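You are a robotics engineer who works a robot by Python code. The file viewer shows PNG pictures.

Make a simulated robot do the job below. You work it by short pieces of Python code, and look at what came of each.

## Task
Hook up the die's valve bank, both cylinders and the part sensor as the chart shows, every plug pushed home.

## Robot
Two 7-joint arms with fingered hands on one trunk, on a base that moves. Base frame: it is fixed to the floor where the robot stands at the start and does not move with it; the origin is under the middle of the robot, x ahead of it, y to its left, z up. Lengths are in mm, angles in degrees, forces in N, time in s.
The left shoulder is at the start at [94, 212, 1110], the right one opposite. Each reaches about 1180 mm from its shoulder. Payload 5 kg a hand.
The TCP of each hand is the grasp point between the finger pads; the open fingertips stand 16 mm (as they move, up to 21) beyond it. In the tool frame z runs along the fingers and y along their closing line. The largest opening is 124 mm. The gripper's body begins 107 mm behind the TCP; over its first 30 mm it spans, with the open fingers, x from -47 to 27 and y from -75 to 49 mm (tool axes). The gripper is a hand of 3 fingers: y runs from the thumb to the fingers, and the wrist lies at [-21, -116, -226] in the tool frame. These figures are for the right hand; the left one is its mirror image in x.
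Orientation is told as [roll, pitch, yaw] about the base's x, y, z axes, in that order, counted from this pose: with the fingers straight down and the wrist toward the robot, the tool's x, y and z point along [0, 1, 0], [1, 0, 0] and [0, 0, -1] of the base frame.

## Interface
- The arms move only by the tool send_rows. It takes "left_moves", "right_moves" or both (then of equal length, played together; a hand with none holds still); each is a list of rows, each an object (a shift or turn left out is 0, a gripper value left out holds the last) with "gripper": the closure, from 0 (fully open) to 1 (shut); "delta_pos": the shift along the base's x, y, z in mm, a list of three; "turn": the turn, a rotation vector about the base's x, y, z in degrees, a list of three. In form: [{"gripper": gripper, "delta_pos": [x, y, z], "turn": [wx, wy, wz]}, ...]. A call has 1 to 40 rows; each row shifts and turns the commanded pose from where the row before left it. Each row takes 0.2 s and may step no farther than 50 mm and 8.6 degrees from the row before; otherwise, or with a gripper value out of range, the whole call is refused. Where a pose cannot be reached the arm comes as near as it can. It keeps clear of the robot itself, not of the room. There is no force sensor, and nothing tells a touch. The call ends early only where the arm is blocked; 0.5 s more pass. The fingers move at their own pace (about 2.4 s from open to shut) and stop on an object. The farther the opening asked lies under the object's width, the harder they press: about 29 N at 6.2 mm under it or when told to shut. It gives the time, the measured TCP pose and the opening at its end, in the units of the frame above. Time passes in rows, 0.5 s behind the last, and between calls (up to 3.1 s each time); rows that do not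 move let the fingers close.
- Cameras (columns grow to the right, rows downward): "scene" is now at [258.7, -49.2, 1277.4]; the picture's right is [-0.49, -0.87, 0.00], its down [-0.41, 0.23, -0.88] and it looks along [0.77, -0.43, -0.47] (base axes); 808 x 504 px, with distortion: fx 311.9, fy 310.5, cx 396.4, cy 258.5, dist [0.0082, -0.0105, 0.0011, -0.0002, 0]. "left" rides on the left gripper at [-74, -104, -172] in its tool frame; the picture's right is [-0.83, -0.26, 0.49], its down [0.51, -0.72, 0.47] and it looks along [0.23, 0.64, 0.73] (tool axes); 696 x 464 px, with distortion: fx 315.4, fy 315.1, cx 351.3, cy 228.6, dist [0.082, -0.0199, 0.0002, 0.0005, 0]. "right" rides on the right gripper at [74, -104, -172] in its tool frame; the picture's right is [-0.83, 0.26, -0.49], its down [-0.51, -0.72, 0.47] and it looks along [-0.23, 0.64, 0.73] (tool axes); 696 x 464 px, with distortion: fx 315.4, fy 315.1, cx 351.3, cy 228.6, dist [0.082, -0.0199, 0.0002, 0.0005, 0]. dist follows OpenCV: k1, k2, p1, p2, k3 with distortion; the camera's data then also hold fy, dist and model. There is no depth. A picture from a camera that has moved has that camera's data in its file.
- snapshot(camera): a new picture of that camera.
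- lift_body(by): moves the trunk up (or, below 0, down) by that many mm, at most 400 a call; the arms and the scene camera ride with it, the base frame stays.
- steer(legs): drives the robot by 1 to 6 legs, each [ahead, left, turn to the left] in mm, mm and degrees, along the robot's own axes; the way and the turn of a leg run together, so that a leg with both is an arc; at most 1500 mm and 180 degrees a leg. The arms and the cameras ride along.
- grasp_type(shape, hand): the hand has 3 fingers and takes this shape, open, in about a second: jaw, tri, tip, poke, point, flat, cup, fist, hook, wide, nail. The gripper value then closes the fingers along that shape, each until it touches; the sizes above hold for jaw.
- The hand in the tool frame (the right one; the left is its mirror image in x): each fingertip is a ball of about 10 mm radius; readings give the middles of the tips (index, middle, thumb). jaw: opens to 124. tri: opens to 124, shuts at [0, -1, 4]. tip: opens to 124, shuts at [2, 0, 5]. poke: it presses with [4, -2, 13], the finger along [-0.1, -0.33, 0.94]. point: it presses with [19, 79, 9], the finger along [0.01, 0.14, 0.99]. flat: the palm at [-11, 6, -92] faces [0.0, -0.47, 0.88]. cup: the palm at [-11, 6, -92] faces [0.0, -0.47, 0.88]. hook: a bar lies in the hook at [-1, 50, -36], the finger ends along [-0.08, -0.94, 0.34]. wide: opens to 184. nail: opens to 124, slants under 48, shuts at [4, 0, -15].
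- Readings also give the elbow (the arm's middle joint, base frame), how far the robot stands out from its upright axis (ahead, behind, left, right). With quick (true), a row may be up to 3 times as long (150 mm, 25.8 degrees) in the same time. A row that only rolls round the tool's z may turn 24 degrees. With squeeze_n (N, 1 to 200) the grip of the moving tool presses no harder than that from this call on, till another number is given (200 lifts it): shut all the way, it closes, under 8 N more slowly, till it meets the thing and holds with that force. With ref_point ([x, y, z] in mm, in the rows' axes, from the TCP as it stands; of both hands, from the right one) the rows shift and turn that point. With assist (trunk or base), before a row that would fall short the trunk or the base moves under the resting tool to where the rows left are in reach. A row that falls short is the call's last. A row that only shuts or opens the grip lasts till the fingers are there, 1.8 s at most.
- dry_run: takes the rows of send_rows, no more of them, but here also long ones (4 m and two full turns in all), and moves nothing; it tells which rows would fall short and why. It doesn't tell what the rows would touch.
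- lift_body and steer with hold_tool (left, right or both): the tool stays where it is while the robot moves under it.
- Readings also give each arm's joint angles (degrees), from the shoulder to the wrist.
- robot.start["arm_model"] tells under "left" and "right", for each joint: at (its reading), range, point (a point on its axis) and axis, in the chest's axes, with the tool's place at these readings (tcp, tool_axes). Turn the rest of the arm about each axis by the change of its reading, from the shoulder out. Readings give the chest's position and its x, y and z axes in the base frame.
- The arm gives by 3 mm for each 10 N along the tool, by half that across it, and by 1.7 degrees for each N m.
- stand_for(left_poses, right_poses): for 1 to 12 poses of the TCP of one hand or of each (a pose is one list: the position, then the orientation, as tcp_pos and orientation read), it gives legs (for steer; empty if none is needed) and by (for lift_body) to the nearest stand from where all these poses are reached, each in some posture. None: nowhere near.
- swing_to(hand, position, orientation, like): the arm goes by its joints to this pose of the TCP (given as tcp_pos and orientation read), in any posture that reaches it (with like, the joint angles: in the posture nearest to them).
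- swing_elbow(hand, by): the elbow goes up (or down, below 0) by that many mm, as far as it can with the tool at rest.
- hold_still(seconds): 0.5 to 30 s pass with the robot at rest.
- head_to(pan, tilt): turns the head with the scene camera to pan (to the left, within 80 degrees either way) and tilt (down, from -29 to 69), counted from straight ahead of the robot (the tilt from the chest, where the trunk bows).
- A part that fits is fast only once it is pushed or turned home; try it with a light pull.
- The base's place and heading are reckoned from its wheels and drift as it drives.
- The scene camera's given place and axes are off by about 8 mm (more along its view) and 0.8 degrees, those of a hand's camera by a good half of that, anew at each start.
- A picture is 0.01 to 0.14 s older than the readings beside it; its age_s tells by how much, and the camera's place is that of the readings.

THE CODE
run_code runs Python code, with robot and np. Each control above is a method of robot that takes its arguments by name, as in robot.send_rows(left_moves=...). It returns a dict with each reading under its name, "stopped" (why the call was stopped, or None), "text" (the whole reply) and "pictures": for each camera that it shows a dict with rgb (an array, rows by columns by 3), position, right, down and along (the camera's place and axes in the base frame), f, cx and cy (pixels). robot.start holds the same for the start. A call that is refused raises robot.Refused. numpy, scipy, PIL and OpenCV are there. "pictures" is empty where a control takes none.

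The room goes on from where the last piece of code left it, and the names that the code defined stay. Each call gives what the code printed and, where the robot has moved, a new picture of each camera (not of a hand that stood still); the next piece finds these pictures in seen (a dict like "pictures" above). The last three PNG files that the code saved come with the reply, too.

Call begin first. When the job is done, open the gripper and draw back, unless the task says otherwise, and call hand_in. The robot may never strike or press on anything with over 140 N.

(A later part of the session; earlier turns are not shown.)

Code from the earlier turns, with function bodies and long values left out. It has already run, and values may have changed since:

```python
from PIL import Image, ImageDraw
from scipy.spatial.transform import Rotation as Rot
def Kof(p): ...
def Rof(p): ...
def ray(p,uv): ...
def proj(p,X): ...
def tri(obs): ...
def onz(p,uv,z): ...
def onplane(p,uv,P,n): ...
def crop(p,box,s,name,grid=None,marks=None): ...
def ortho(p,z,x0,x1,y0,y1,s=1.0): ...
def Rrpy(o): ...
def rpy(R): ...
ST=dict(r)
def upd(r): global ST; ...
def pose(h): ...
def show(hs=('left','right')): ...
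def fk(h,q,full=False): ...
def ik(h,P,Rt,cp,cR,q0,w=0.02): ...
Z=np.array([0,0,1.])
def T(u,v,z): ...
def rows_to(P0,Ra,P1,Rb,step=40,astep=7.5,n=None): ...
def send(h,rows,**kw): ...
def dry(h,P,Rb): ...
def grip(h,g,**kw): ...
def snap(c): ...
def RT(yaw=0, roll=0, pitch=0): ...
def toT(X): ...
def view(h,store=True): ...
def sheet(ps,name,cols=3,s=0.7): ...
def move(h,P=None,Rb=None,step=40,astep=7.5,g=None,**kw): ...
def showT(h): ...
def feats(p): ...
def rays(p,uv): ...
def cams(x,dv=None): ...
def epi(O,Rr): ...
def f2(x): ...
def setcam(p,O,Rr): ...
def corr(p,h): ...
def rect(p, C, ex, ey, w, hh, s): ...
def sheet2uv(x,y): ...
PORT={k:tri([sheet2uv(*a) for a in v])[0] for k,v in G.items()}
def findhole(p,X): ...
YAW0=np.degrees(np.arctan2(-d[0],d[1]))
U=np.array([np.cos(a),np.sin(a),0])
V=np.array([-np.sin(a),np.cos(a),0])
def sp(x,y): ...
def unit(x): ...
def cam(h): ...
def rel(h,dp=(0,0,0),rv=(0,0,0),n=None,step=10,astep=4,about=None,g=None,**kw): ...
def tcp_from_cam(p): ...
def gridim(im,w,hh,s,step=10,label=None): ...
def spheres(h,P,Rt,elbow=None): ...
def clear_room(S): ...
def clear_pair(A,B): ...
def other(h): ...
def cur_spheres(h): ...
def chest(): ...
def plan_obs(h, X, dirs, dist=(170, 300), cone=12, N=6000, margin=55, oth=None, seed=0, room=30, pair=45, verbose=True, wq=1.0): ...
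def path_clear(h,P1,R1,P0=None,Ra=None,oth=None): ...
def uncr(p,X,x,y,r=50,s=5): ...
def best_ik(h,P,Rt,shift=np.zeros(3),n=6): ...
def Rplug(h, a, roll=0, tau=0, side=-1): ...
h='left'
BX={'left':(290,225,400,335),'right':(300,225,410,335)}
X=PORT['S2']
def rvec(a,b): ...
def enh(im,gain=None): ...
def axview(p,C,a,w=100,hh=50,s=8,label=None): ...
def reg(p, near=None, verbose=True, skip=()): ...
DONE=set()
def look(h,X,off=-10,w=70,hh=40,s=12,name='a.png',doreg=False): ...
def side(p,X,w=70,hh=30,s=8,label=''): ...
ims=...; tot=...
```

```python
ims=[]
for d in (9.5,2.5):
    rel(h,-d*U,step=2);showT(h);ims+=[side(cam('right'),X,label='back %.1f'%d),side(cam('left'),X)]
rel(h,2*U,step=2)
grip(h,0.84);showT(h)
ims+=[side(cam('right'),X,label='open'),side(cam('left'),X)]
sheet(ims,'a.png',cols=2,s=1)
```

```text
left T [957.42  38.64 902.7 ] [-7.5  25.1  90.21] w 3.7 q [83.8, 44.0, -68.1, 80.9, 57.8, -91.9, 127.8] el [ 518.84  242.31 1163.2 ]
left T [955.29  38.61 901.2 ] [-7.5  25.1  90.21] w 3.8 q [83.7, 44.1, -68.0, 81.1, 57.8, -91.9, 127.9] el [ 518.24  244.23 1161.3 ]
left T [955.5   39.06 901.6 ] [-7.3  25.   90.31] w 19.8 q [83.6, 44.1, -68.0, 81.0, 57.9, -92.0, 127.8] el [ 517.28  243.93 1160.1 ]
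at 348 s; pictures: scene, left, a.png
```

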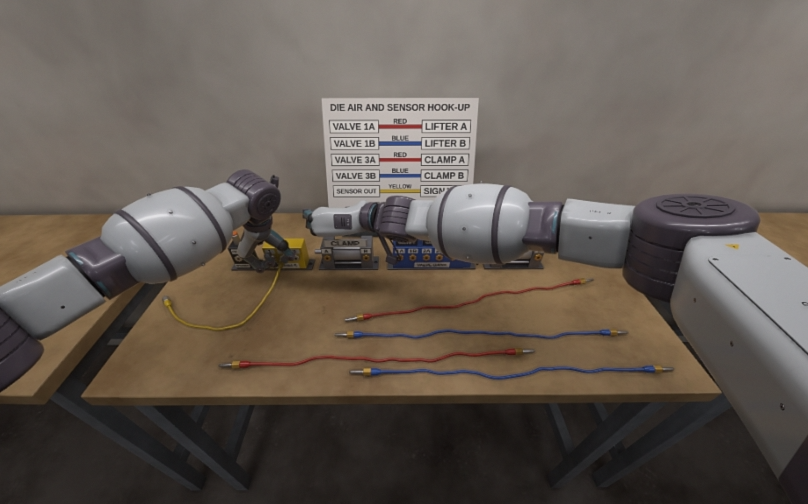

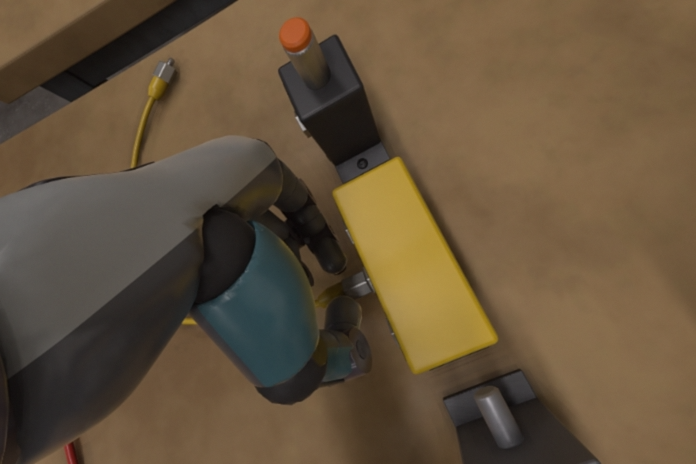

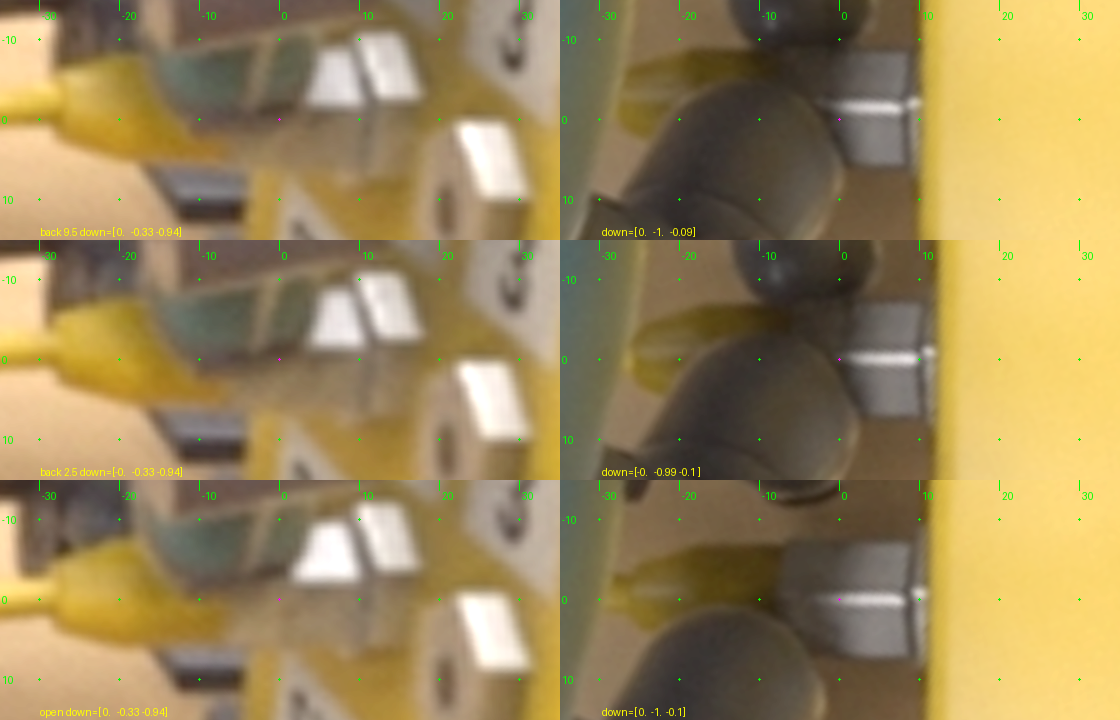

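```python
DONE.add('S2')
P,Rt=pose(h);rel(h,-25*Rt[:,2]-3*U,step=8);rel(h,-40*Rt[:,2]-40*U,step=15);showT(h)
p=cam(h);pr=cam('right')
sheet([axview(q,X-10*U,U,w=70,hh=30,s=12)[0] for q in (p,pr)],'a.png',cols=1,s=1)
def top(p,C,w=200,hh=200,s=4,z=None,step=20):
    C=np.array(C,float)
    return gridim(enh(rect(p,C,-V,-U,w,hh,s)),w,hh,s,step=step,label='centre %s; right=-v, down=-u'%toT(C))
Image.fromarray(top(p,T(860,290,866.7))).save('b.png')
```

```text
left T [902.2  66.9 960.2] [-7.5  24.9  90.21] w 19.8 q [84.2, 52.0, -65.8, 92.5, 61.2, -96.6, 130.2] el [ 480.82  292.69 1187.  ]
at 351 s; pictures: scene, left, a.png, b.png
```

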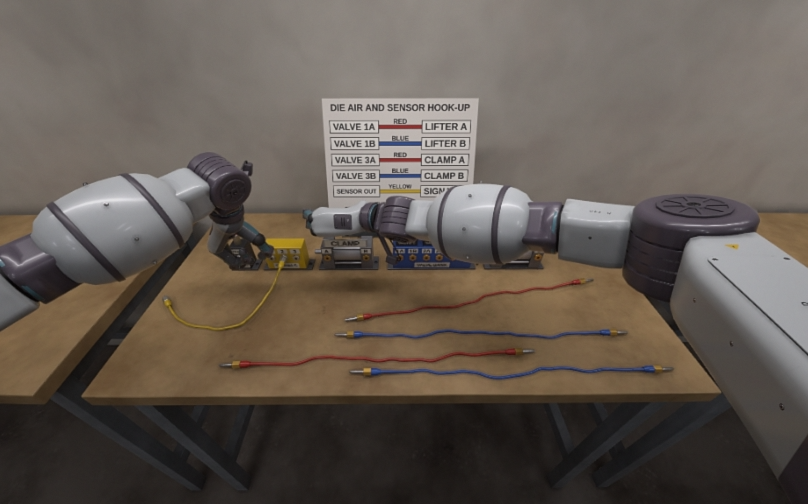

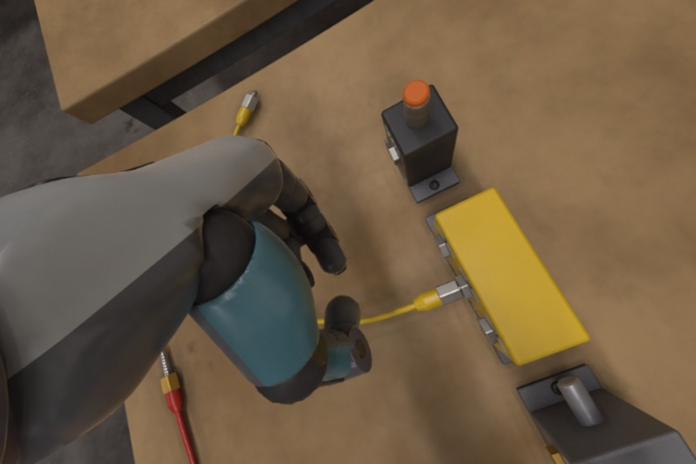

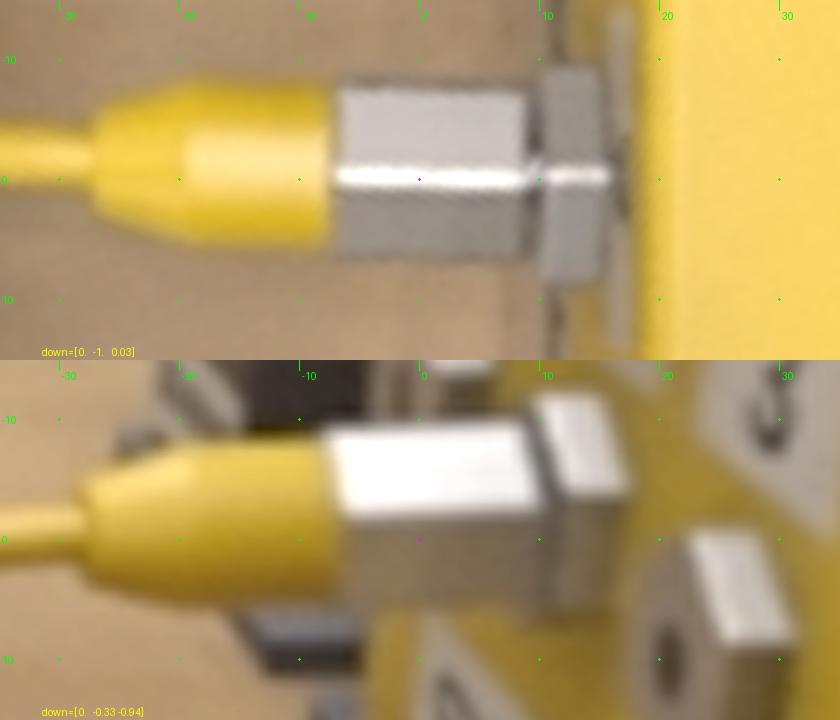

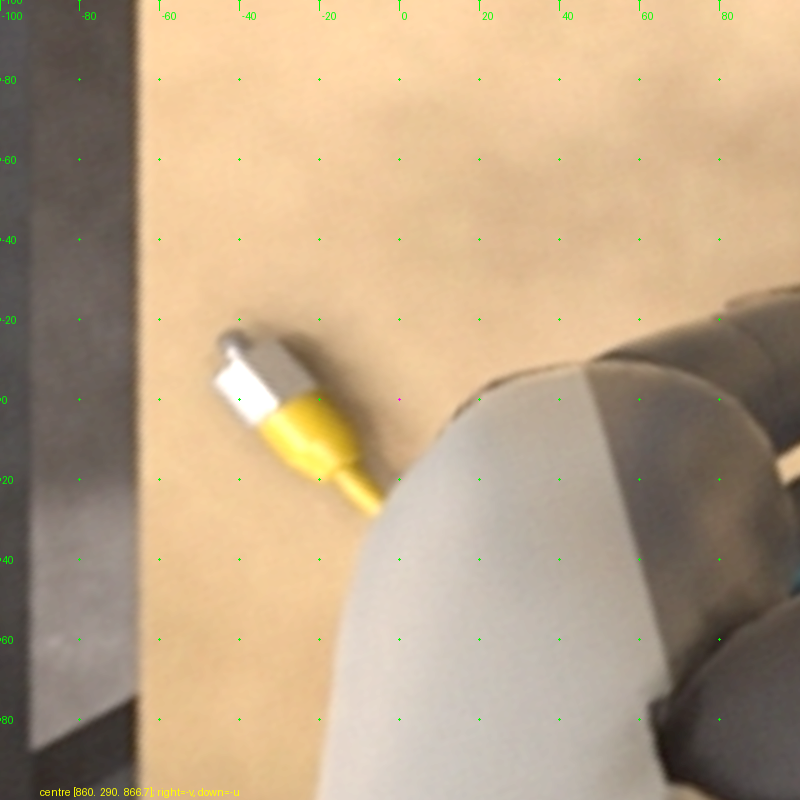

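```python
PIN={'y':9.5,'h':26.}
def hover(h,tip,a,kind,side=1,back=19,ht=40,g=0.76,via=True):
    global GR
    a=unit([a[0],a[1],0]);front=np.array(tip)-PIN[kind]*a;front[2]=866.7 if kind=='y' else 867.4
    Rg=Rplug(h,a,side=side);Pg=front-back*a;Pg[2]=855.0
    GR=dict(h=h,a=a,front=front,Rg=Rg,Pg=Pg,kind=kind,ht=ht,back=back)
    d=dry(h,Pg+ht*Z,Rg).split('\n')[0];pc=path_clear(h,Pg+(ht+40)*Z,Rg);print(d,pc)
    if 'every row' not in d or min(pc)<12:return None
    if abs(ST[h+'_gripper_width']-124*(1-g))>3:grip(h,g)
    move(h,Pg+(ht+40)*Z,Rg,step=30,astep=6);move(h,Pg+ht*Z,Rg,step=15);showT(h)
    return hoverlook()
def hoverlook():
    h=GR['h'];p=cam(h);im,n=axview(p,GR['front'],GR['a'],w=100,hh=50,s=10);Image.fromarray(im).save('a.png')
    GR['n']=n;GR['tcp']=0.5*(tcp_from_cam(p)[0]+pose(h)[0]);GR['tcpcam']=tcp_from_cam(p)[0];print('tcp',toT(GR['tcpcam']),'plan',toT(GR['Pg']+GR['ht']*Z))
    return p
rel(h,60*Z,step=30)
p=hover('left',T(876,333,0),T(33,29,0),'y')
```

```text
every row is in reach (57, 103)
left T [853.74 314.62 894.6 ] [ -0.2   -0.5  131.01] w 29.3 q [86.6, 52.0, -74.9, 67.5, 56.6, -112.3, 143.4] el [ 482.92  293.43 1192.1 ]
tcp [856.23 314.55 895.81] plan [854.59 314.19 895.  ]
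at 356 s; pictures: scene, left, a.png
```

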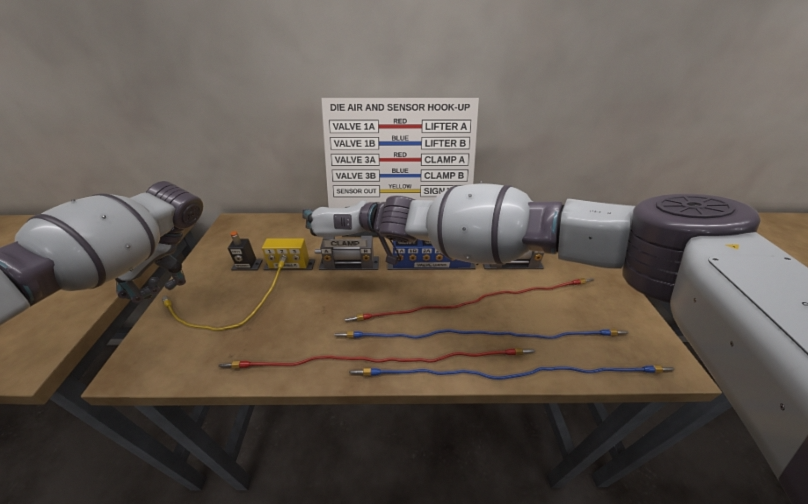

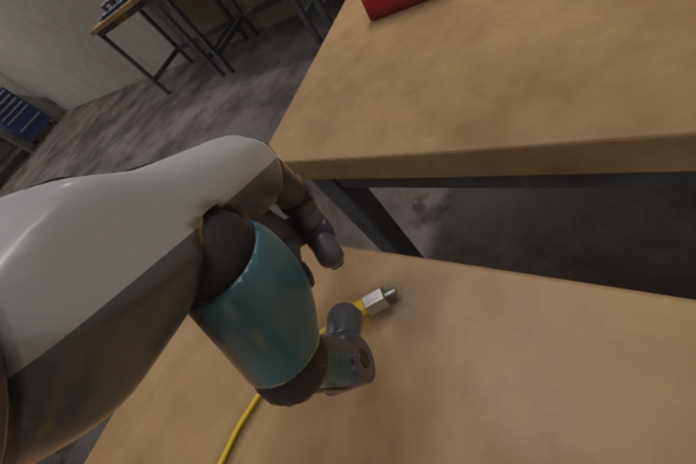

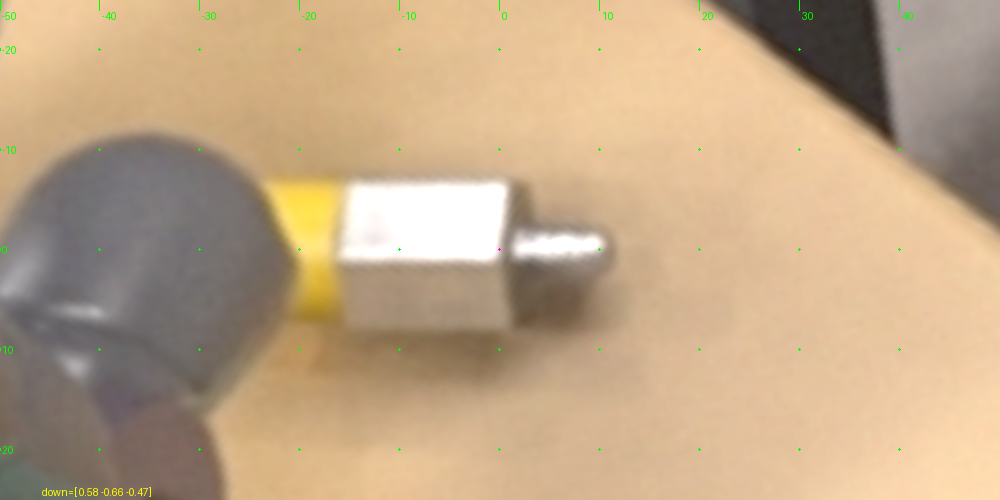

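```python
def pick(dx,dy,slope=0,lift=45,sq=20):
    # dx: hex front along the axis; dy: offset of the hex in the view; slope: dy per mm along the axis
    h=GR['h'];a=GR['a'];n=GR['n'];nh=np.array([n[0],n[1],0]);k=nh/(nh@nh)
    a2=unit(a+slope*k);front=GR['front']+dx*a+dy*k
    tgt=front-GR['back']*a2;d=tgt-GR['tcpcam'];d[2]=0
    rel(h,d-12*Z,rv=rvec(a,a2),step=8)
    z=0.5*(GR['tcpcam'][2]+GR['tcp'][2])-12
    rel(h,(862-z)*Z,step=8);rel(h,-7.5*Z,step=3);showT(h);ps=[cam(h)]
    grip(h,1.0,squeeze_n=5);upd(robot.hold_still(seconds=0.5));w=[ST[h+'_gripper_width']];ps.append(cam(h))
    rel(h,14*Z,step=7);w.append(ST[h+'_gripper_width'])
    for s_ in (10,15,sq):
        rel(h,g=1.0,n=3,squeeze_n=s_);w.append(ST[h+'_gripper_width'])
    ps.append(cam(h))
    if w[-1]>1.5:
        rel(h,(lift-14)*Z,step=10);w.append(ST[h+'_gripper_width'])
    ps.append(cam(h));print('widths',w);showT(h)
    sheet([enh(crop(q,BX[h],4,None)) for q in ps],'a.png',cols=4,s=1)
BX={'left':(300,225,400,335),'right':(300,225,400,335)}
pick(2,0.3)
```

```text
left T [852.65 316.94 854.1 ] [ -0.3   -0.6  131.01] w 29.5 q [84.7, 50.5, -76.2, 64.7, 56.4, -108.7, 143.8] el [ 487.47  284.67 1173.6 ]
widths [11.3, 10.9, 9.6, 6.9, 5.2, 5.1]
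left T [853.66 316.03 899.9 ] [ -0.3   -0.5  131.01] w 5.1 q [87.4, 52.2, -76.0, 67.7, 57.3, -112.1, 143.6] el [ 482.68  293.58 1195.4 ]
at 365 s; pictures: scene, left, a.png
```

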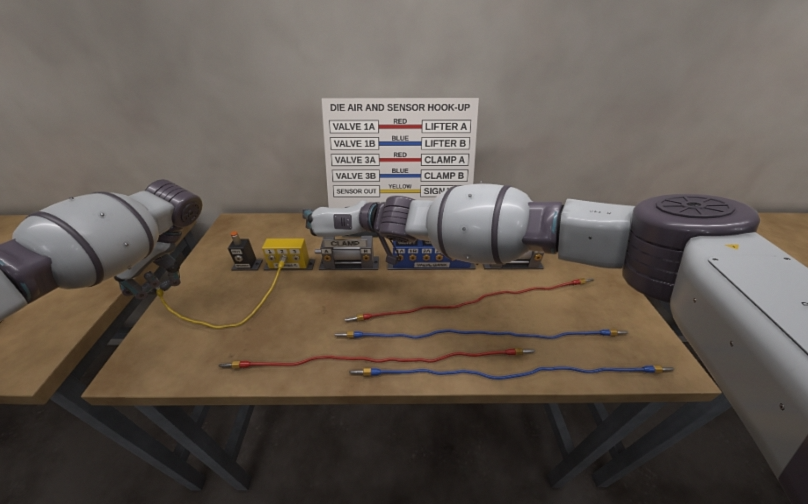

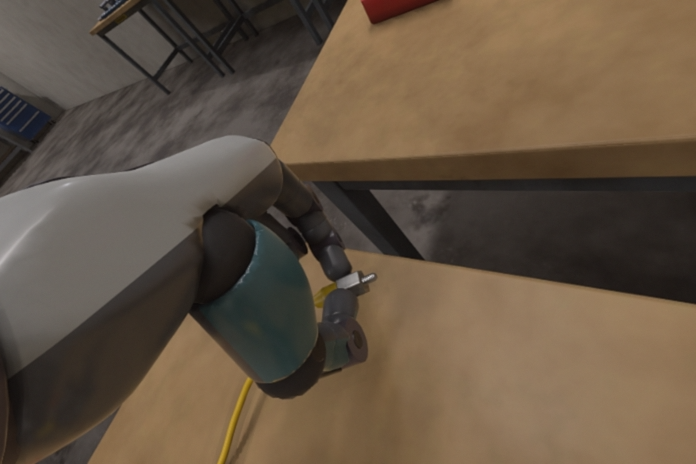

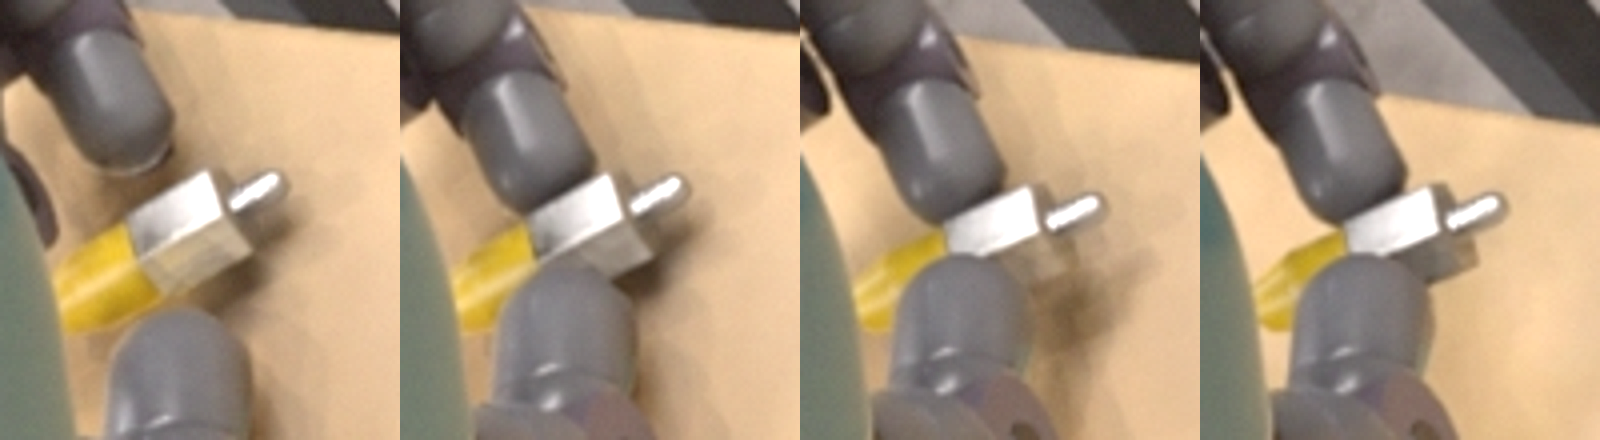

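```python
R_ok=Rot.from_euler('z',YAW0,degrees=True).as_matrix()@Rrpy([-7.4,25,90.3])
FT_l=R_ok.T@T(20.6,0.6,7.8);AT_l=R_ok.T@U
print(FT_l,AT_l)
FT={'left':FT_l,'right':FT_l*np.array([-1,1,1])};AT={'left':AT_l,'right':AT_l*np.array([-1,1,1])}
def Rins(h,roll):
    Rr=Rplug(h,U,side=1,roll=roll);a=Rr@AT[h]
    return Rot.from_rotvec(np.radians(rvec(a,U))).as_matrix()@Rr
X=PORT['SO'];Ri=Rins(h,-25);Ph=X-Ri@FT[h]
print(path_clear(h,Ph-60*U,Ri),dry(h,Ph-60*U,Ri).split('\n')[0])
move(h,Ph-60*U,Ri,step=12,astep=4);showT(h)
oth=np.r_[cur_spheres('left'),cur_spheres('left')+np.r_[60*U,0]]
o=plan_obs('right',X-30*U,T(-0.15,-0.93,0.33),dist=(170,330),cone=9,N=30000,wq=1.5,margin=80,room=28,oth=oth,pair=35)
pc=path_clear('right',*o);print(pc,dry('right',*o).split('\n')[0])
```

```text
[-21.37  -2.85  -4.56] [-0.99 -0.    0.13]
(16, 171) every row is in reach
left T [897.63 163.15 901.3 ] [-7.2  25.2  90.01] w 4.5 q [82.5, 57.9, -69.8, 86.7, 62.7, -86.3, 122.1] el [ 444.51  327.29 1190.8 ]
obs right [1047.96   74.79 1021.3 ] [-67.75 -19.28 112.54] D 262 [-0.11 -0.95  0.29] q [  98.    1. -100.   55.   42.   14.  -19.] clear 35 40
(29, 43) every row is in reach
at 369 s; pictures: scene, left
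```

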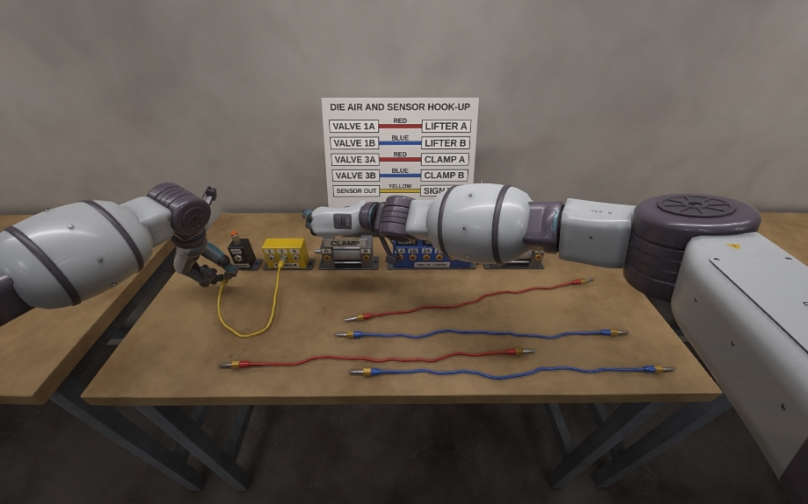

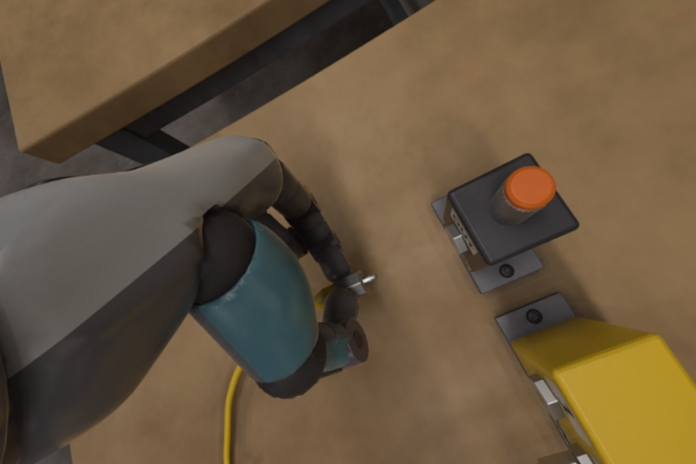

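```python
move('right',*o,step=25);showT('right')
rel(h,42*U,step=10);showT(h)
pl,pr=look(h,X,off=-15,doreg=True)
```

```text
right T [1047.09   74.73 1021.8 ] [-67.9  -19.1  112.41] w 11.4 q [97.2, 1.4, -99.0, 55.4, 40.0, 13.5, -18.6] el [ 642.57 -465.98 1198.3 ]
left T [940.71 164.65 899.3 ] [-7.2  25.2  90.21] w 4.9 q [84.9, 53.3, -70.4, 78.6, 62.5, -85.8, 118.6] el [ 473.5   302.01 1190.2 ]
reg: no holes
at 372 s; pictures: scene, right, left, a.png
```

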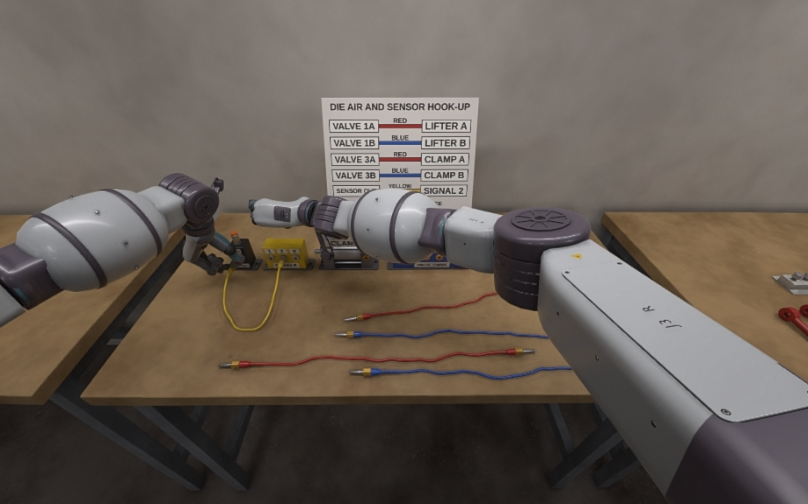

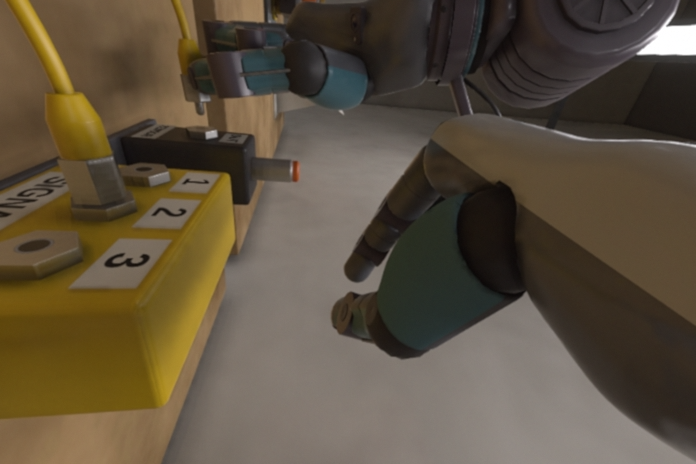

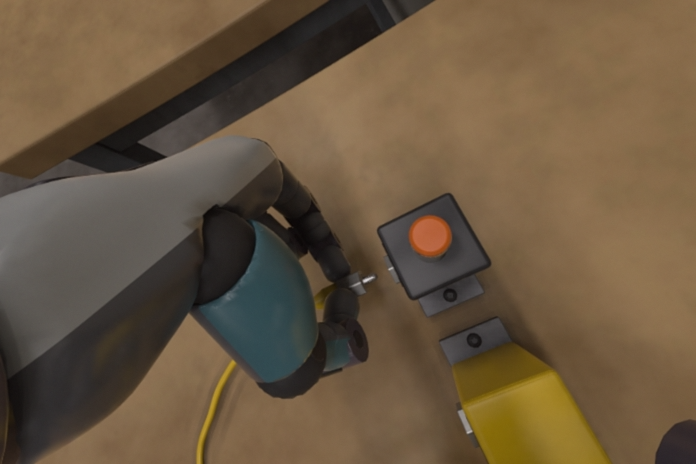

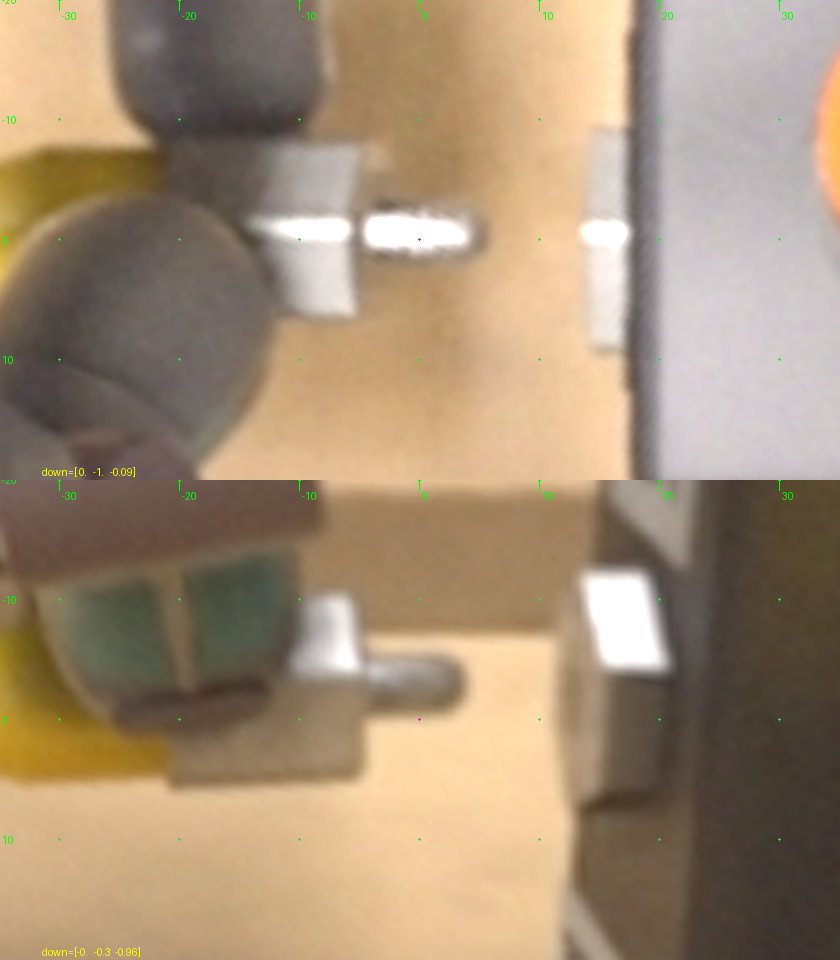

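```python
rel(h,-0.9*V-0.2*Z,rv=2.0*V,about=X-9.5*U,n=2)
rel(h,15.5*U,step=2);showT(h)
pl,pr=look(h,X,off=-15)
```

```text
left T [953.34 164.29 901.1 ] [-4.9  25.2  91.21] w 4.5 q [86.0, 50.5, -70.3, 73.9, 63.0, -87.7, 116.1] el [ 490.39  285.37 1188.6 ]
at 375 s; pictures: scene, left, a.png
```

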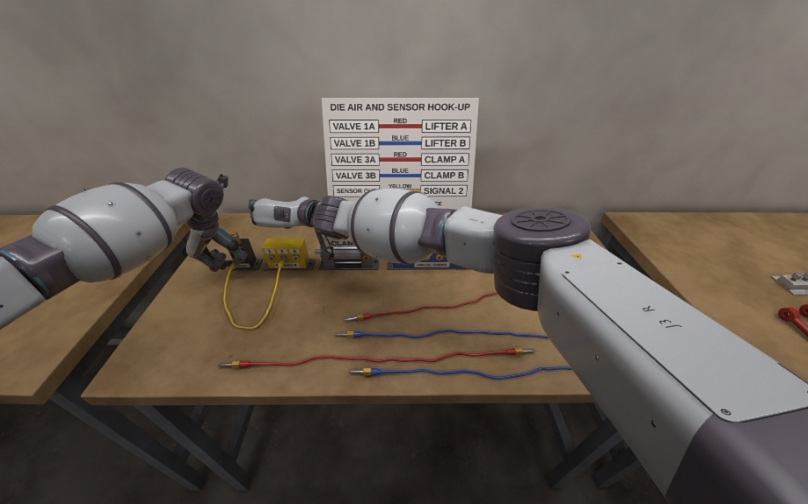

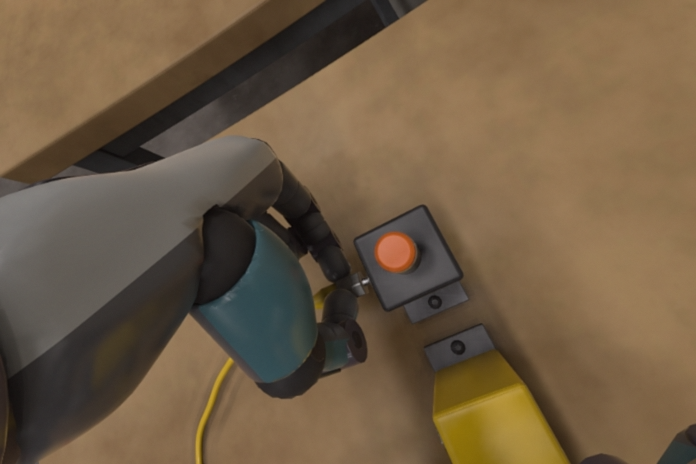

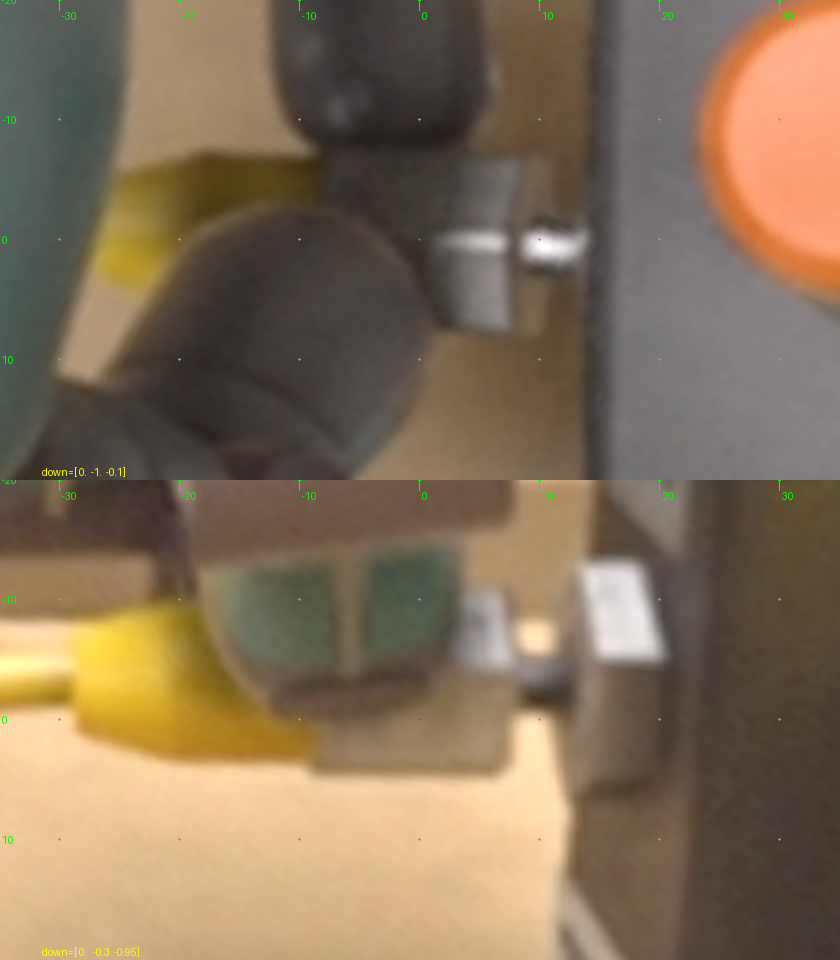

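```python
def pushsteps(h,X,steps):
    ims=[];tot=0
    for d in steps:
        if d:rel(h,d*U,step=1.5)
        tot+=d;showT(h);ims+=[side(cam(other(h)),X,label='push %.1f'%tot),side(cam(h),X)]
    sheet(ims,'a.png',cols=2,s=1)
rel(h,g=1.0,n=1,squeeze_n=29)
pushsteps(h,X,(5,4,3))
```

```text
left T [958.03 164.33 901.1 ] [-5.   25.2  91.21] w 3.4 q [86.1, 50.0, -70.2, 73.0, 62.8, -87.6, 115.8] el [ 495.95  279.16 1188.3 ]
left T [959.37 163.79 901.3 ] [-4.9  25.2  91.21] w 3.1 q [86.2, 49.7, -70.2, 72.3, 62.7, -87.6, 115.5] el [ 496.91  280.48 1184.5 ]
left T [959.93 165.03 901.3 ] [-5.1  25.2  91.41] w 3.2 q [86.3, 49.4, -70.1, 71.9, 62.7, -87.7, 115.4] el [ 496.66  275.73 1185.4 ]
at 379 s; pictures: scene, left, a.png
```

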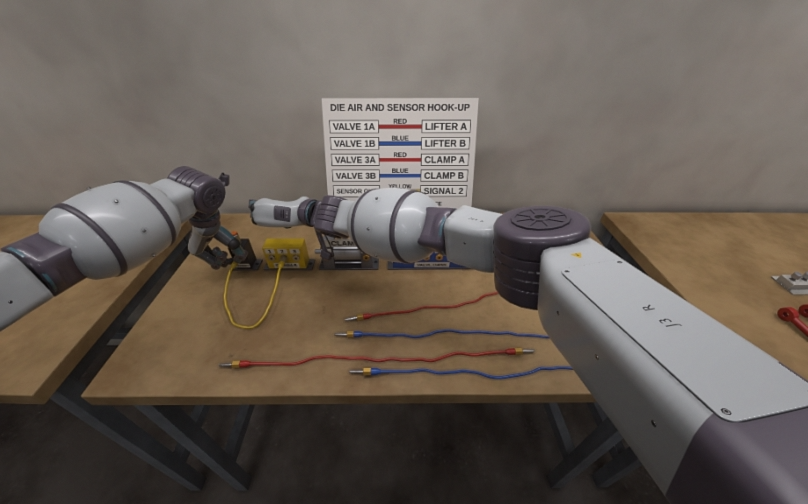

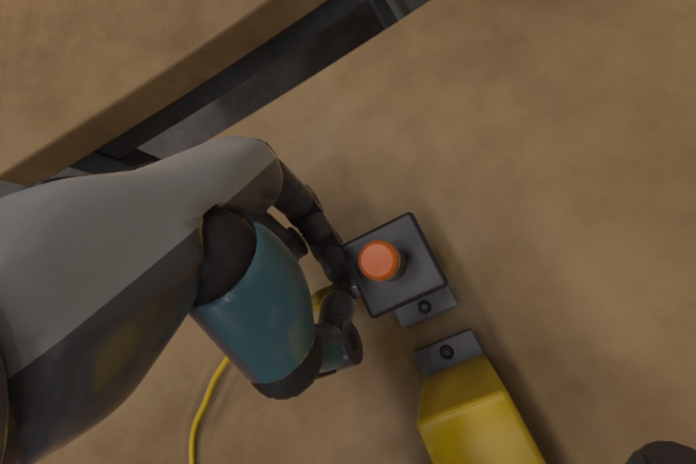

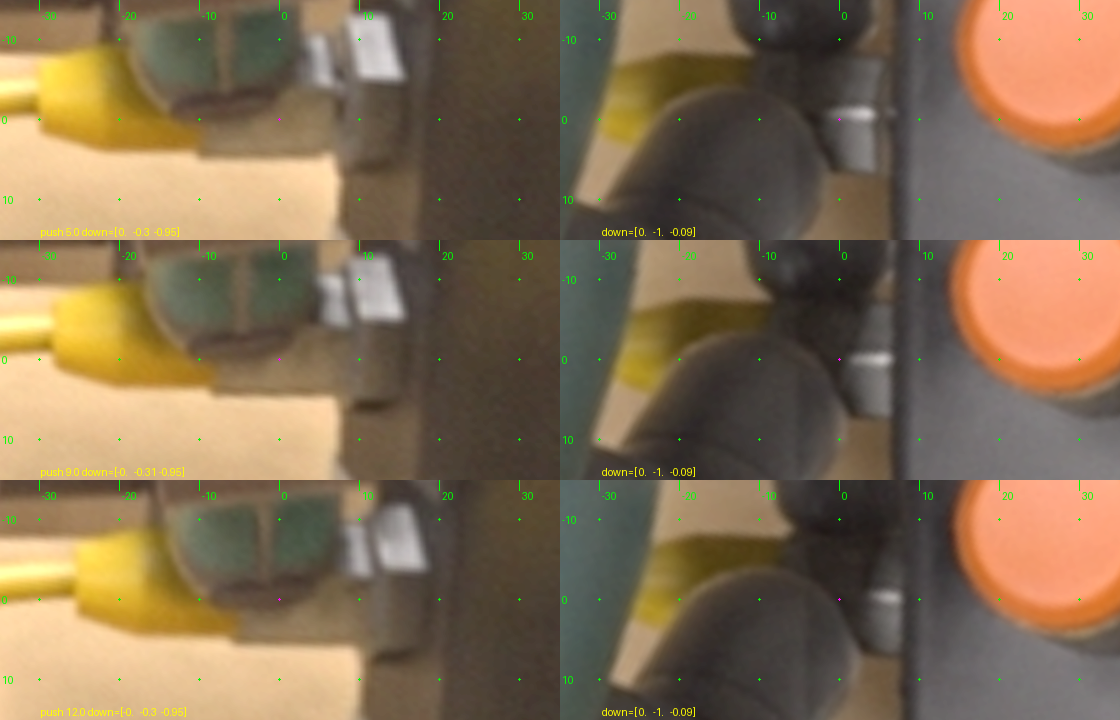

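```python
print(ST['robot x, y, heading'])
pushsteps(h,X,(-8,-3,-2))
print(ST['left_fingertips'])
```

```text
[73.5, -292.4, -12.2]
left T [960.81 164.7  902.8 ] [-5.2  25.1  91.11] w 3.4 q [86.8, 50.0, -71.2, 72.7, 63.3, -87.2, 115.9] el [ 494.53  280.6  1192.  ]
left T [959.78 164.28 902.5 ] [-5.   25.3  91.11] w 3.4 q [86.7, 50.1, -71.1, 73.0, 63.3, -87.3, 115.9] el [ 495.47  282.53 1191.4 ]
left T [956.95 164.11 902.3 ] [-5.   25.3  91.11] w 3.4 q [86.6, 50.4, -71.0, 73.5, 63.3, -87.3, 116.1] el [ 496.48  286.52 1188.1 ]
[[-6.7, 11.0, -14.7], [12.2, -3.1, -71.0], [-1.8, -15.2, -15.6]]
at 382 s; pictures: scene, left, a.png
```

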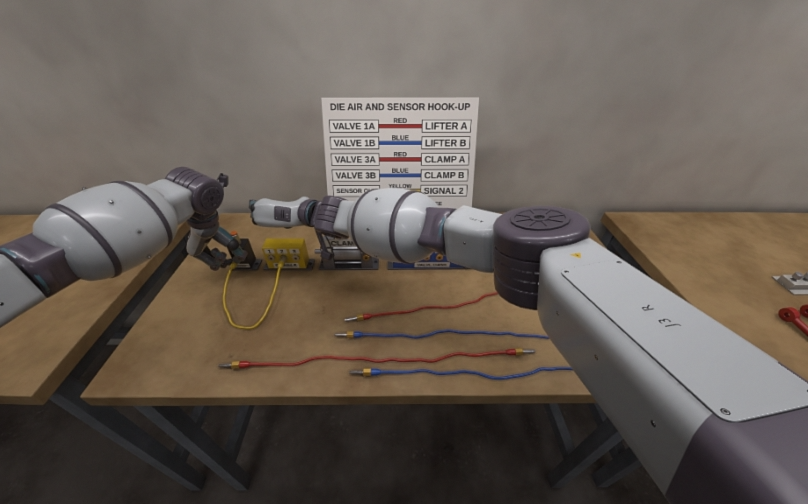

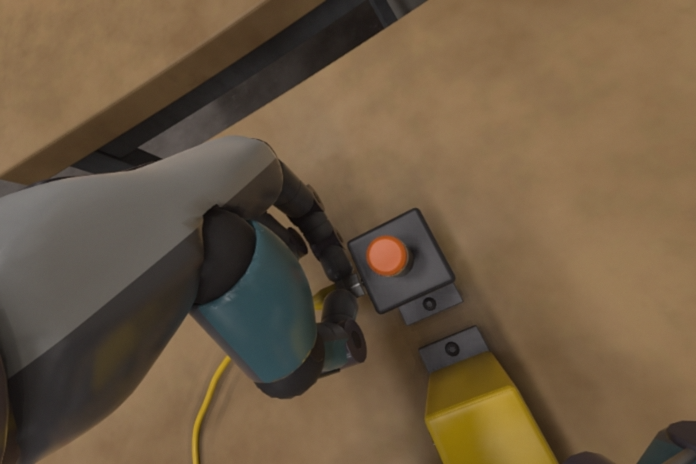

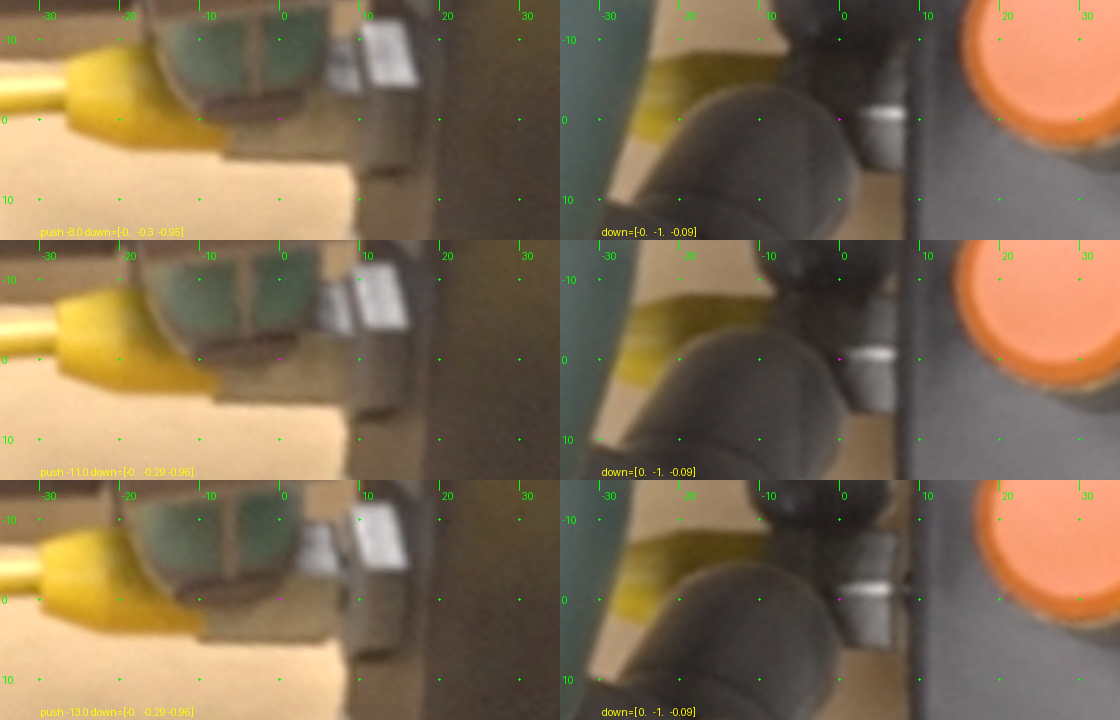

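```python
pushsteps(h,X,(7,4,2))
```

```text
left T [958.16 165.69 901.4 ] [-4.8  25.2  91.11] w 3.5 q [86.6, 49.9, -71.0, 72.6, 63.2, -87.4, 115.7] el [ 497.36  280.27 1188.9 ]
left T [960.29 163.78 901.1 ] [-4.9  25.2  91.31] w 3.4 q [86.7, 49.5, -70.9, 71.9, 63.1, -87.3, 115.5] el [ 497.11  276.54 1186.4 ]
left T [961.22 165.19 901.8 ] [-4.8  25.2  91.31] w 3.5 q [86.7, 49.4, -70.9, 71.7, 63.1, -87.4, 115.4] el [ 499.72  278.71 1187.5 ]
at 384 s; pictures: scene, left, a.png
```

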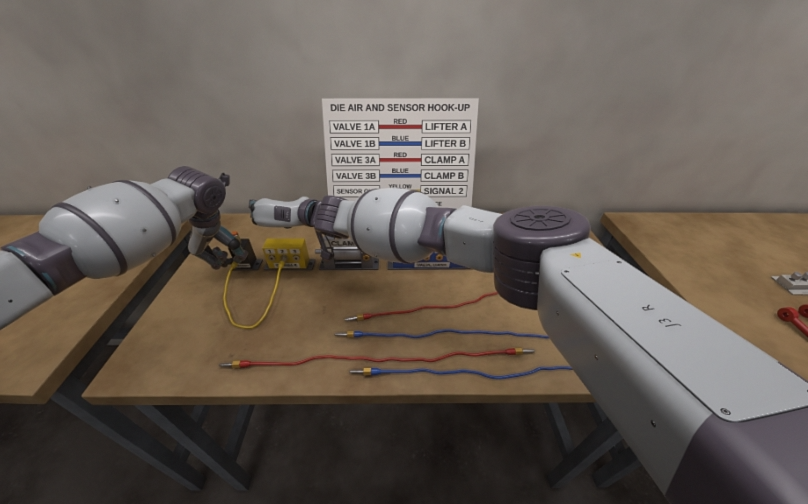

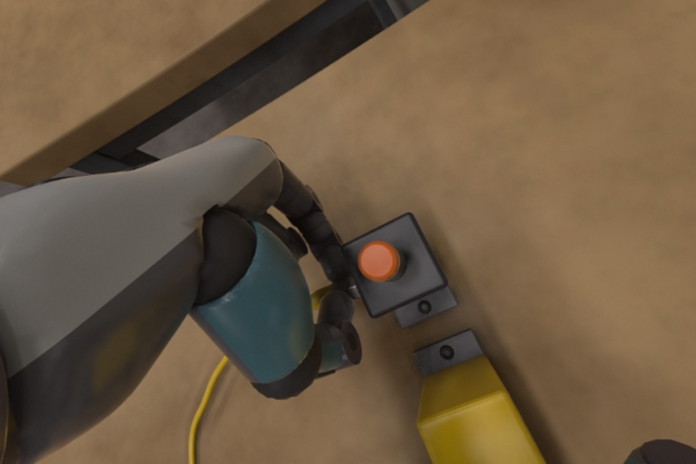

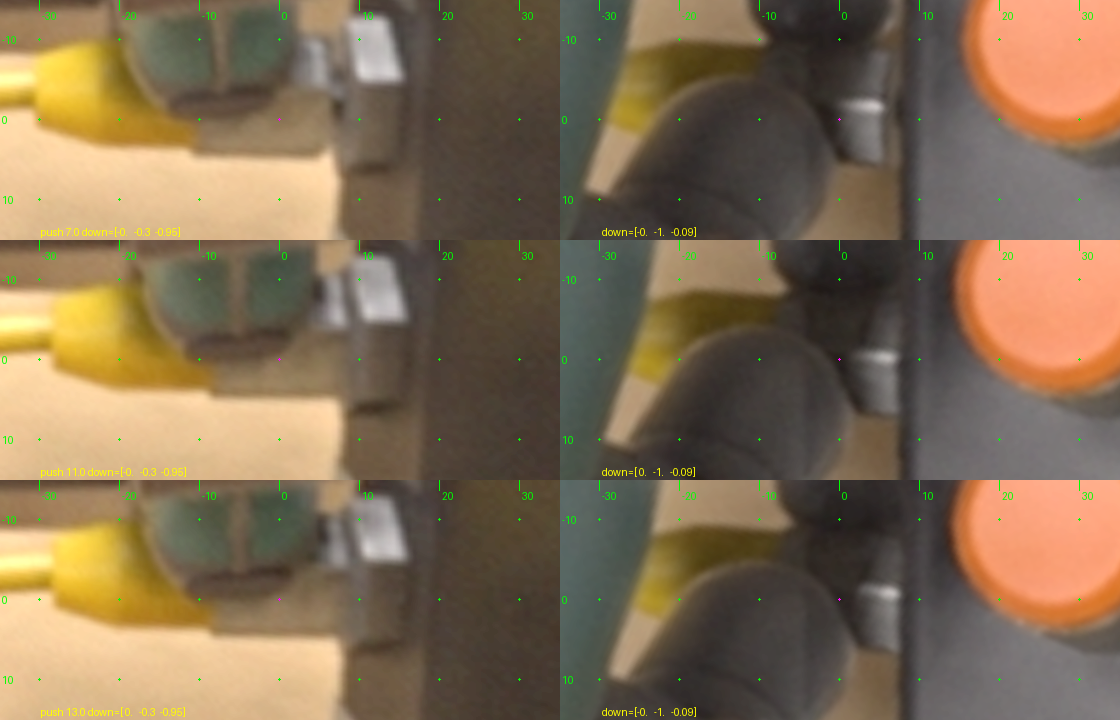

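```python
rel(h,-7.5*U,step=2);grip(h,0.87);ims=[side(cam('right'),X,w=50,hh=26,s=14,label='free')]
rel(h,-8*U,step=3);grip(h,1.0,squeeze_n=10);rel(h,g=1.0,n=2,squeeze_n=29);showT(h)
ims.append(side(cam('right'),X,w=50,hh=26,s=14,label='regrip'))
for d in (6,3):
    rel(h,d*U,step=1.5);showT(h);ims.append(side(cam('right'),X,w=50,hh=26,s=14,label='push'))
sheet(ims,'a.png',cols=2,s=1)
```

```text
left T [952.66 164.66 901.4 ] [-4.9  25.3  91.01] w 6.7 q [86.0, 50.8, -70.5, 74.3, 63.1, -87.6, 116.3] el [ 492.61  288.99 1185.3 ]
left T [953.52 163.92 901.8 ] [-4.9  25.3  91.11] w 6.2 q [86.1, 50.4, -70.5, 73.6, 63.0, -87.6, 116.0] el [ 490.91  284.35 1184.6 ]
left T [955.29 164.28 900.2 ] [-4.9  25.3  91.11] w 6.2 q [86.1, 50.1, -70.5, 73.2, 62.9, -87.5, 115.9] el [ 495.73  283.71 1190.1 ]
at 392 s; pictures: scene, left, a.png
```

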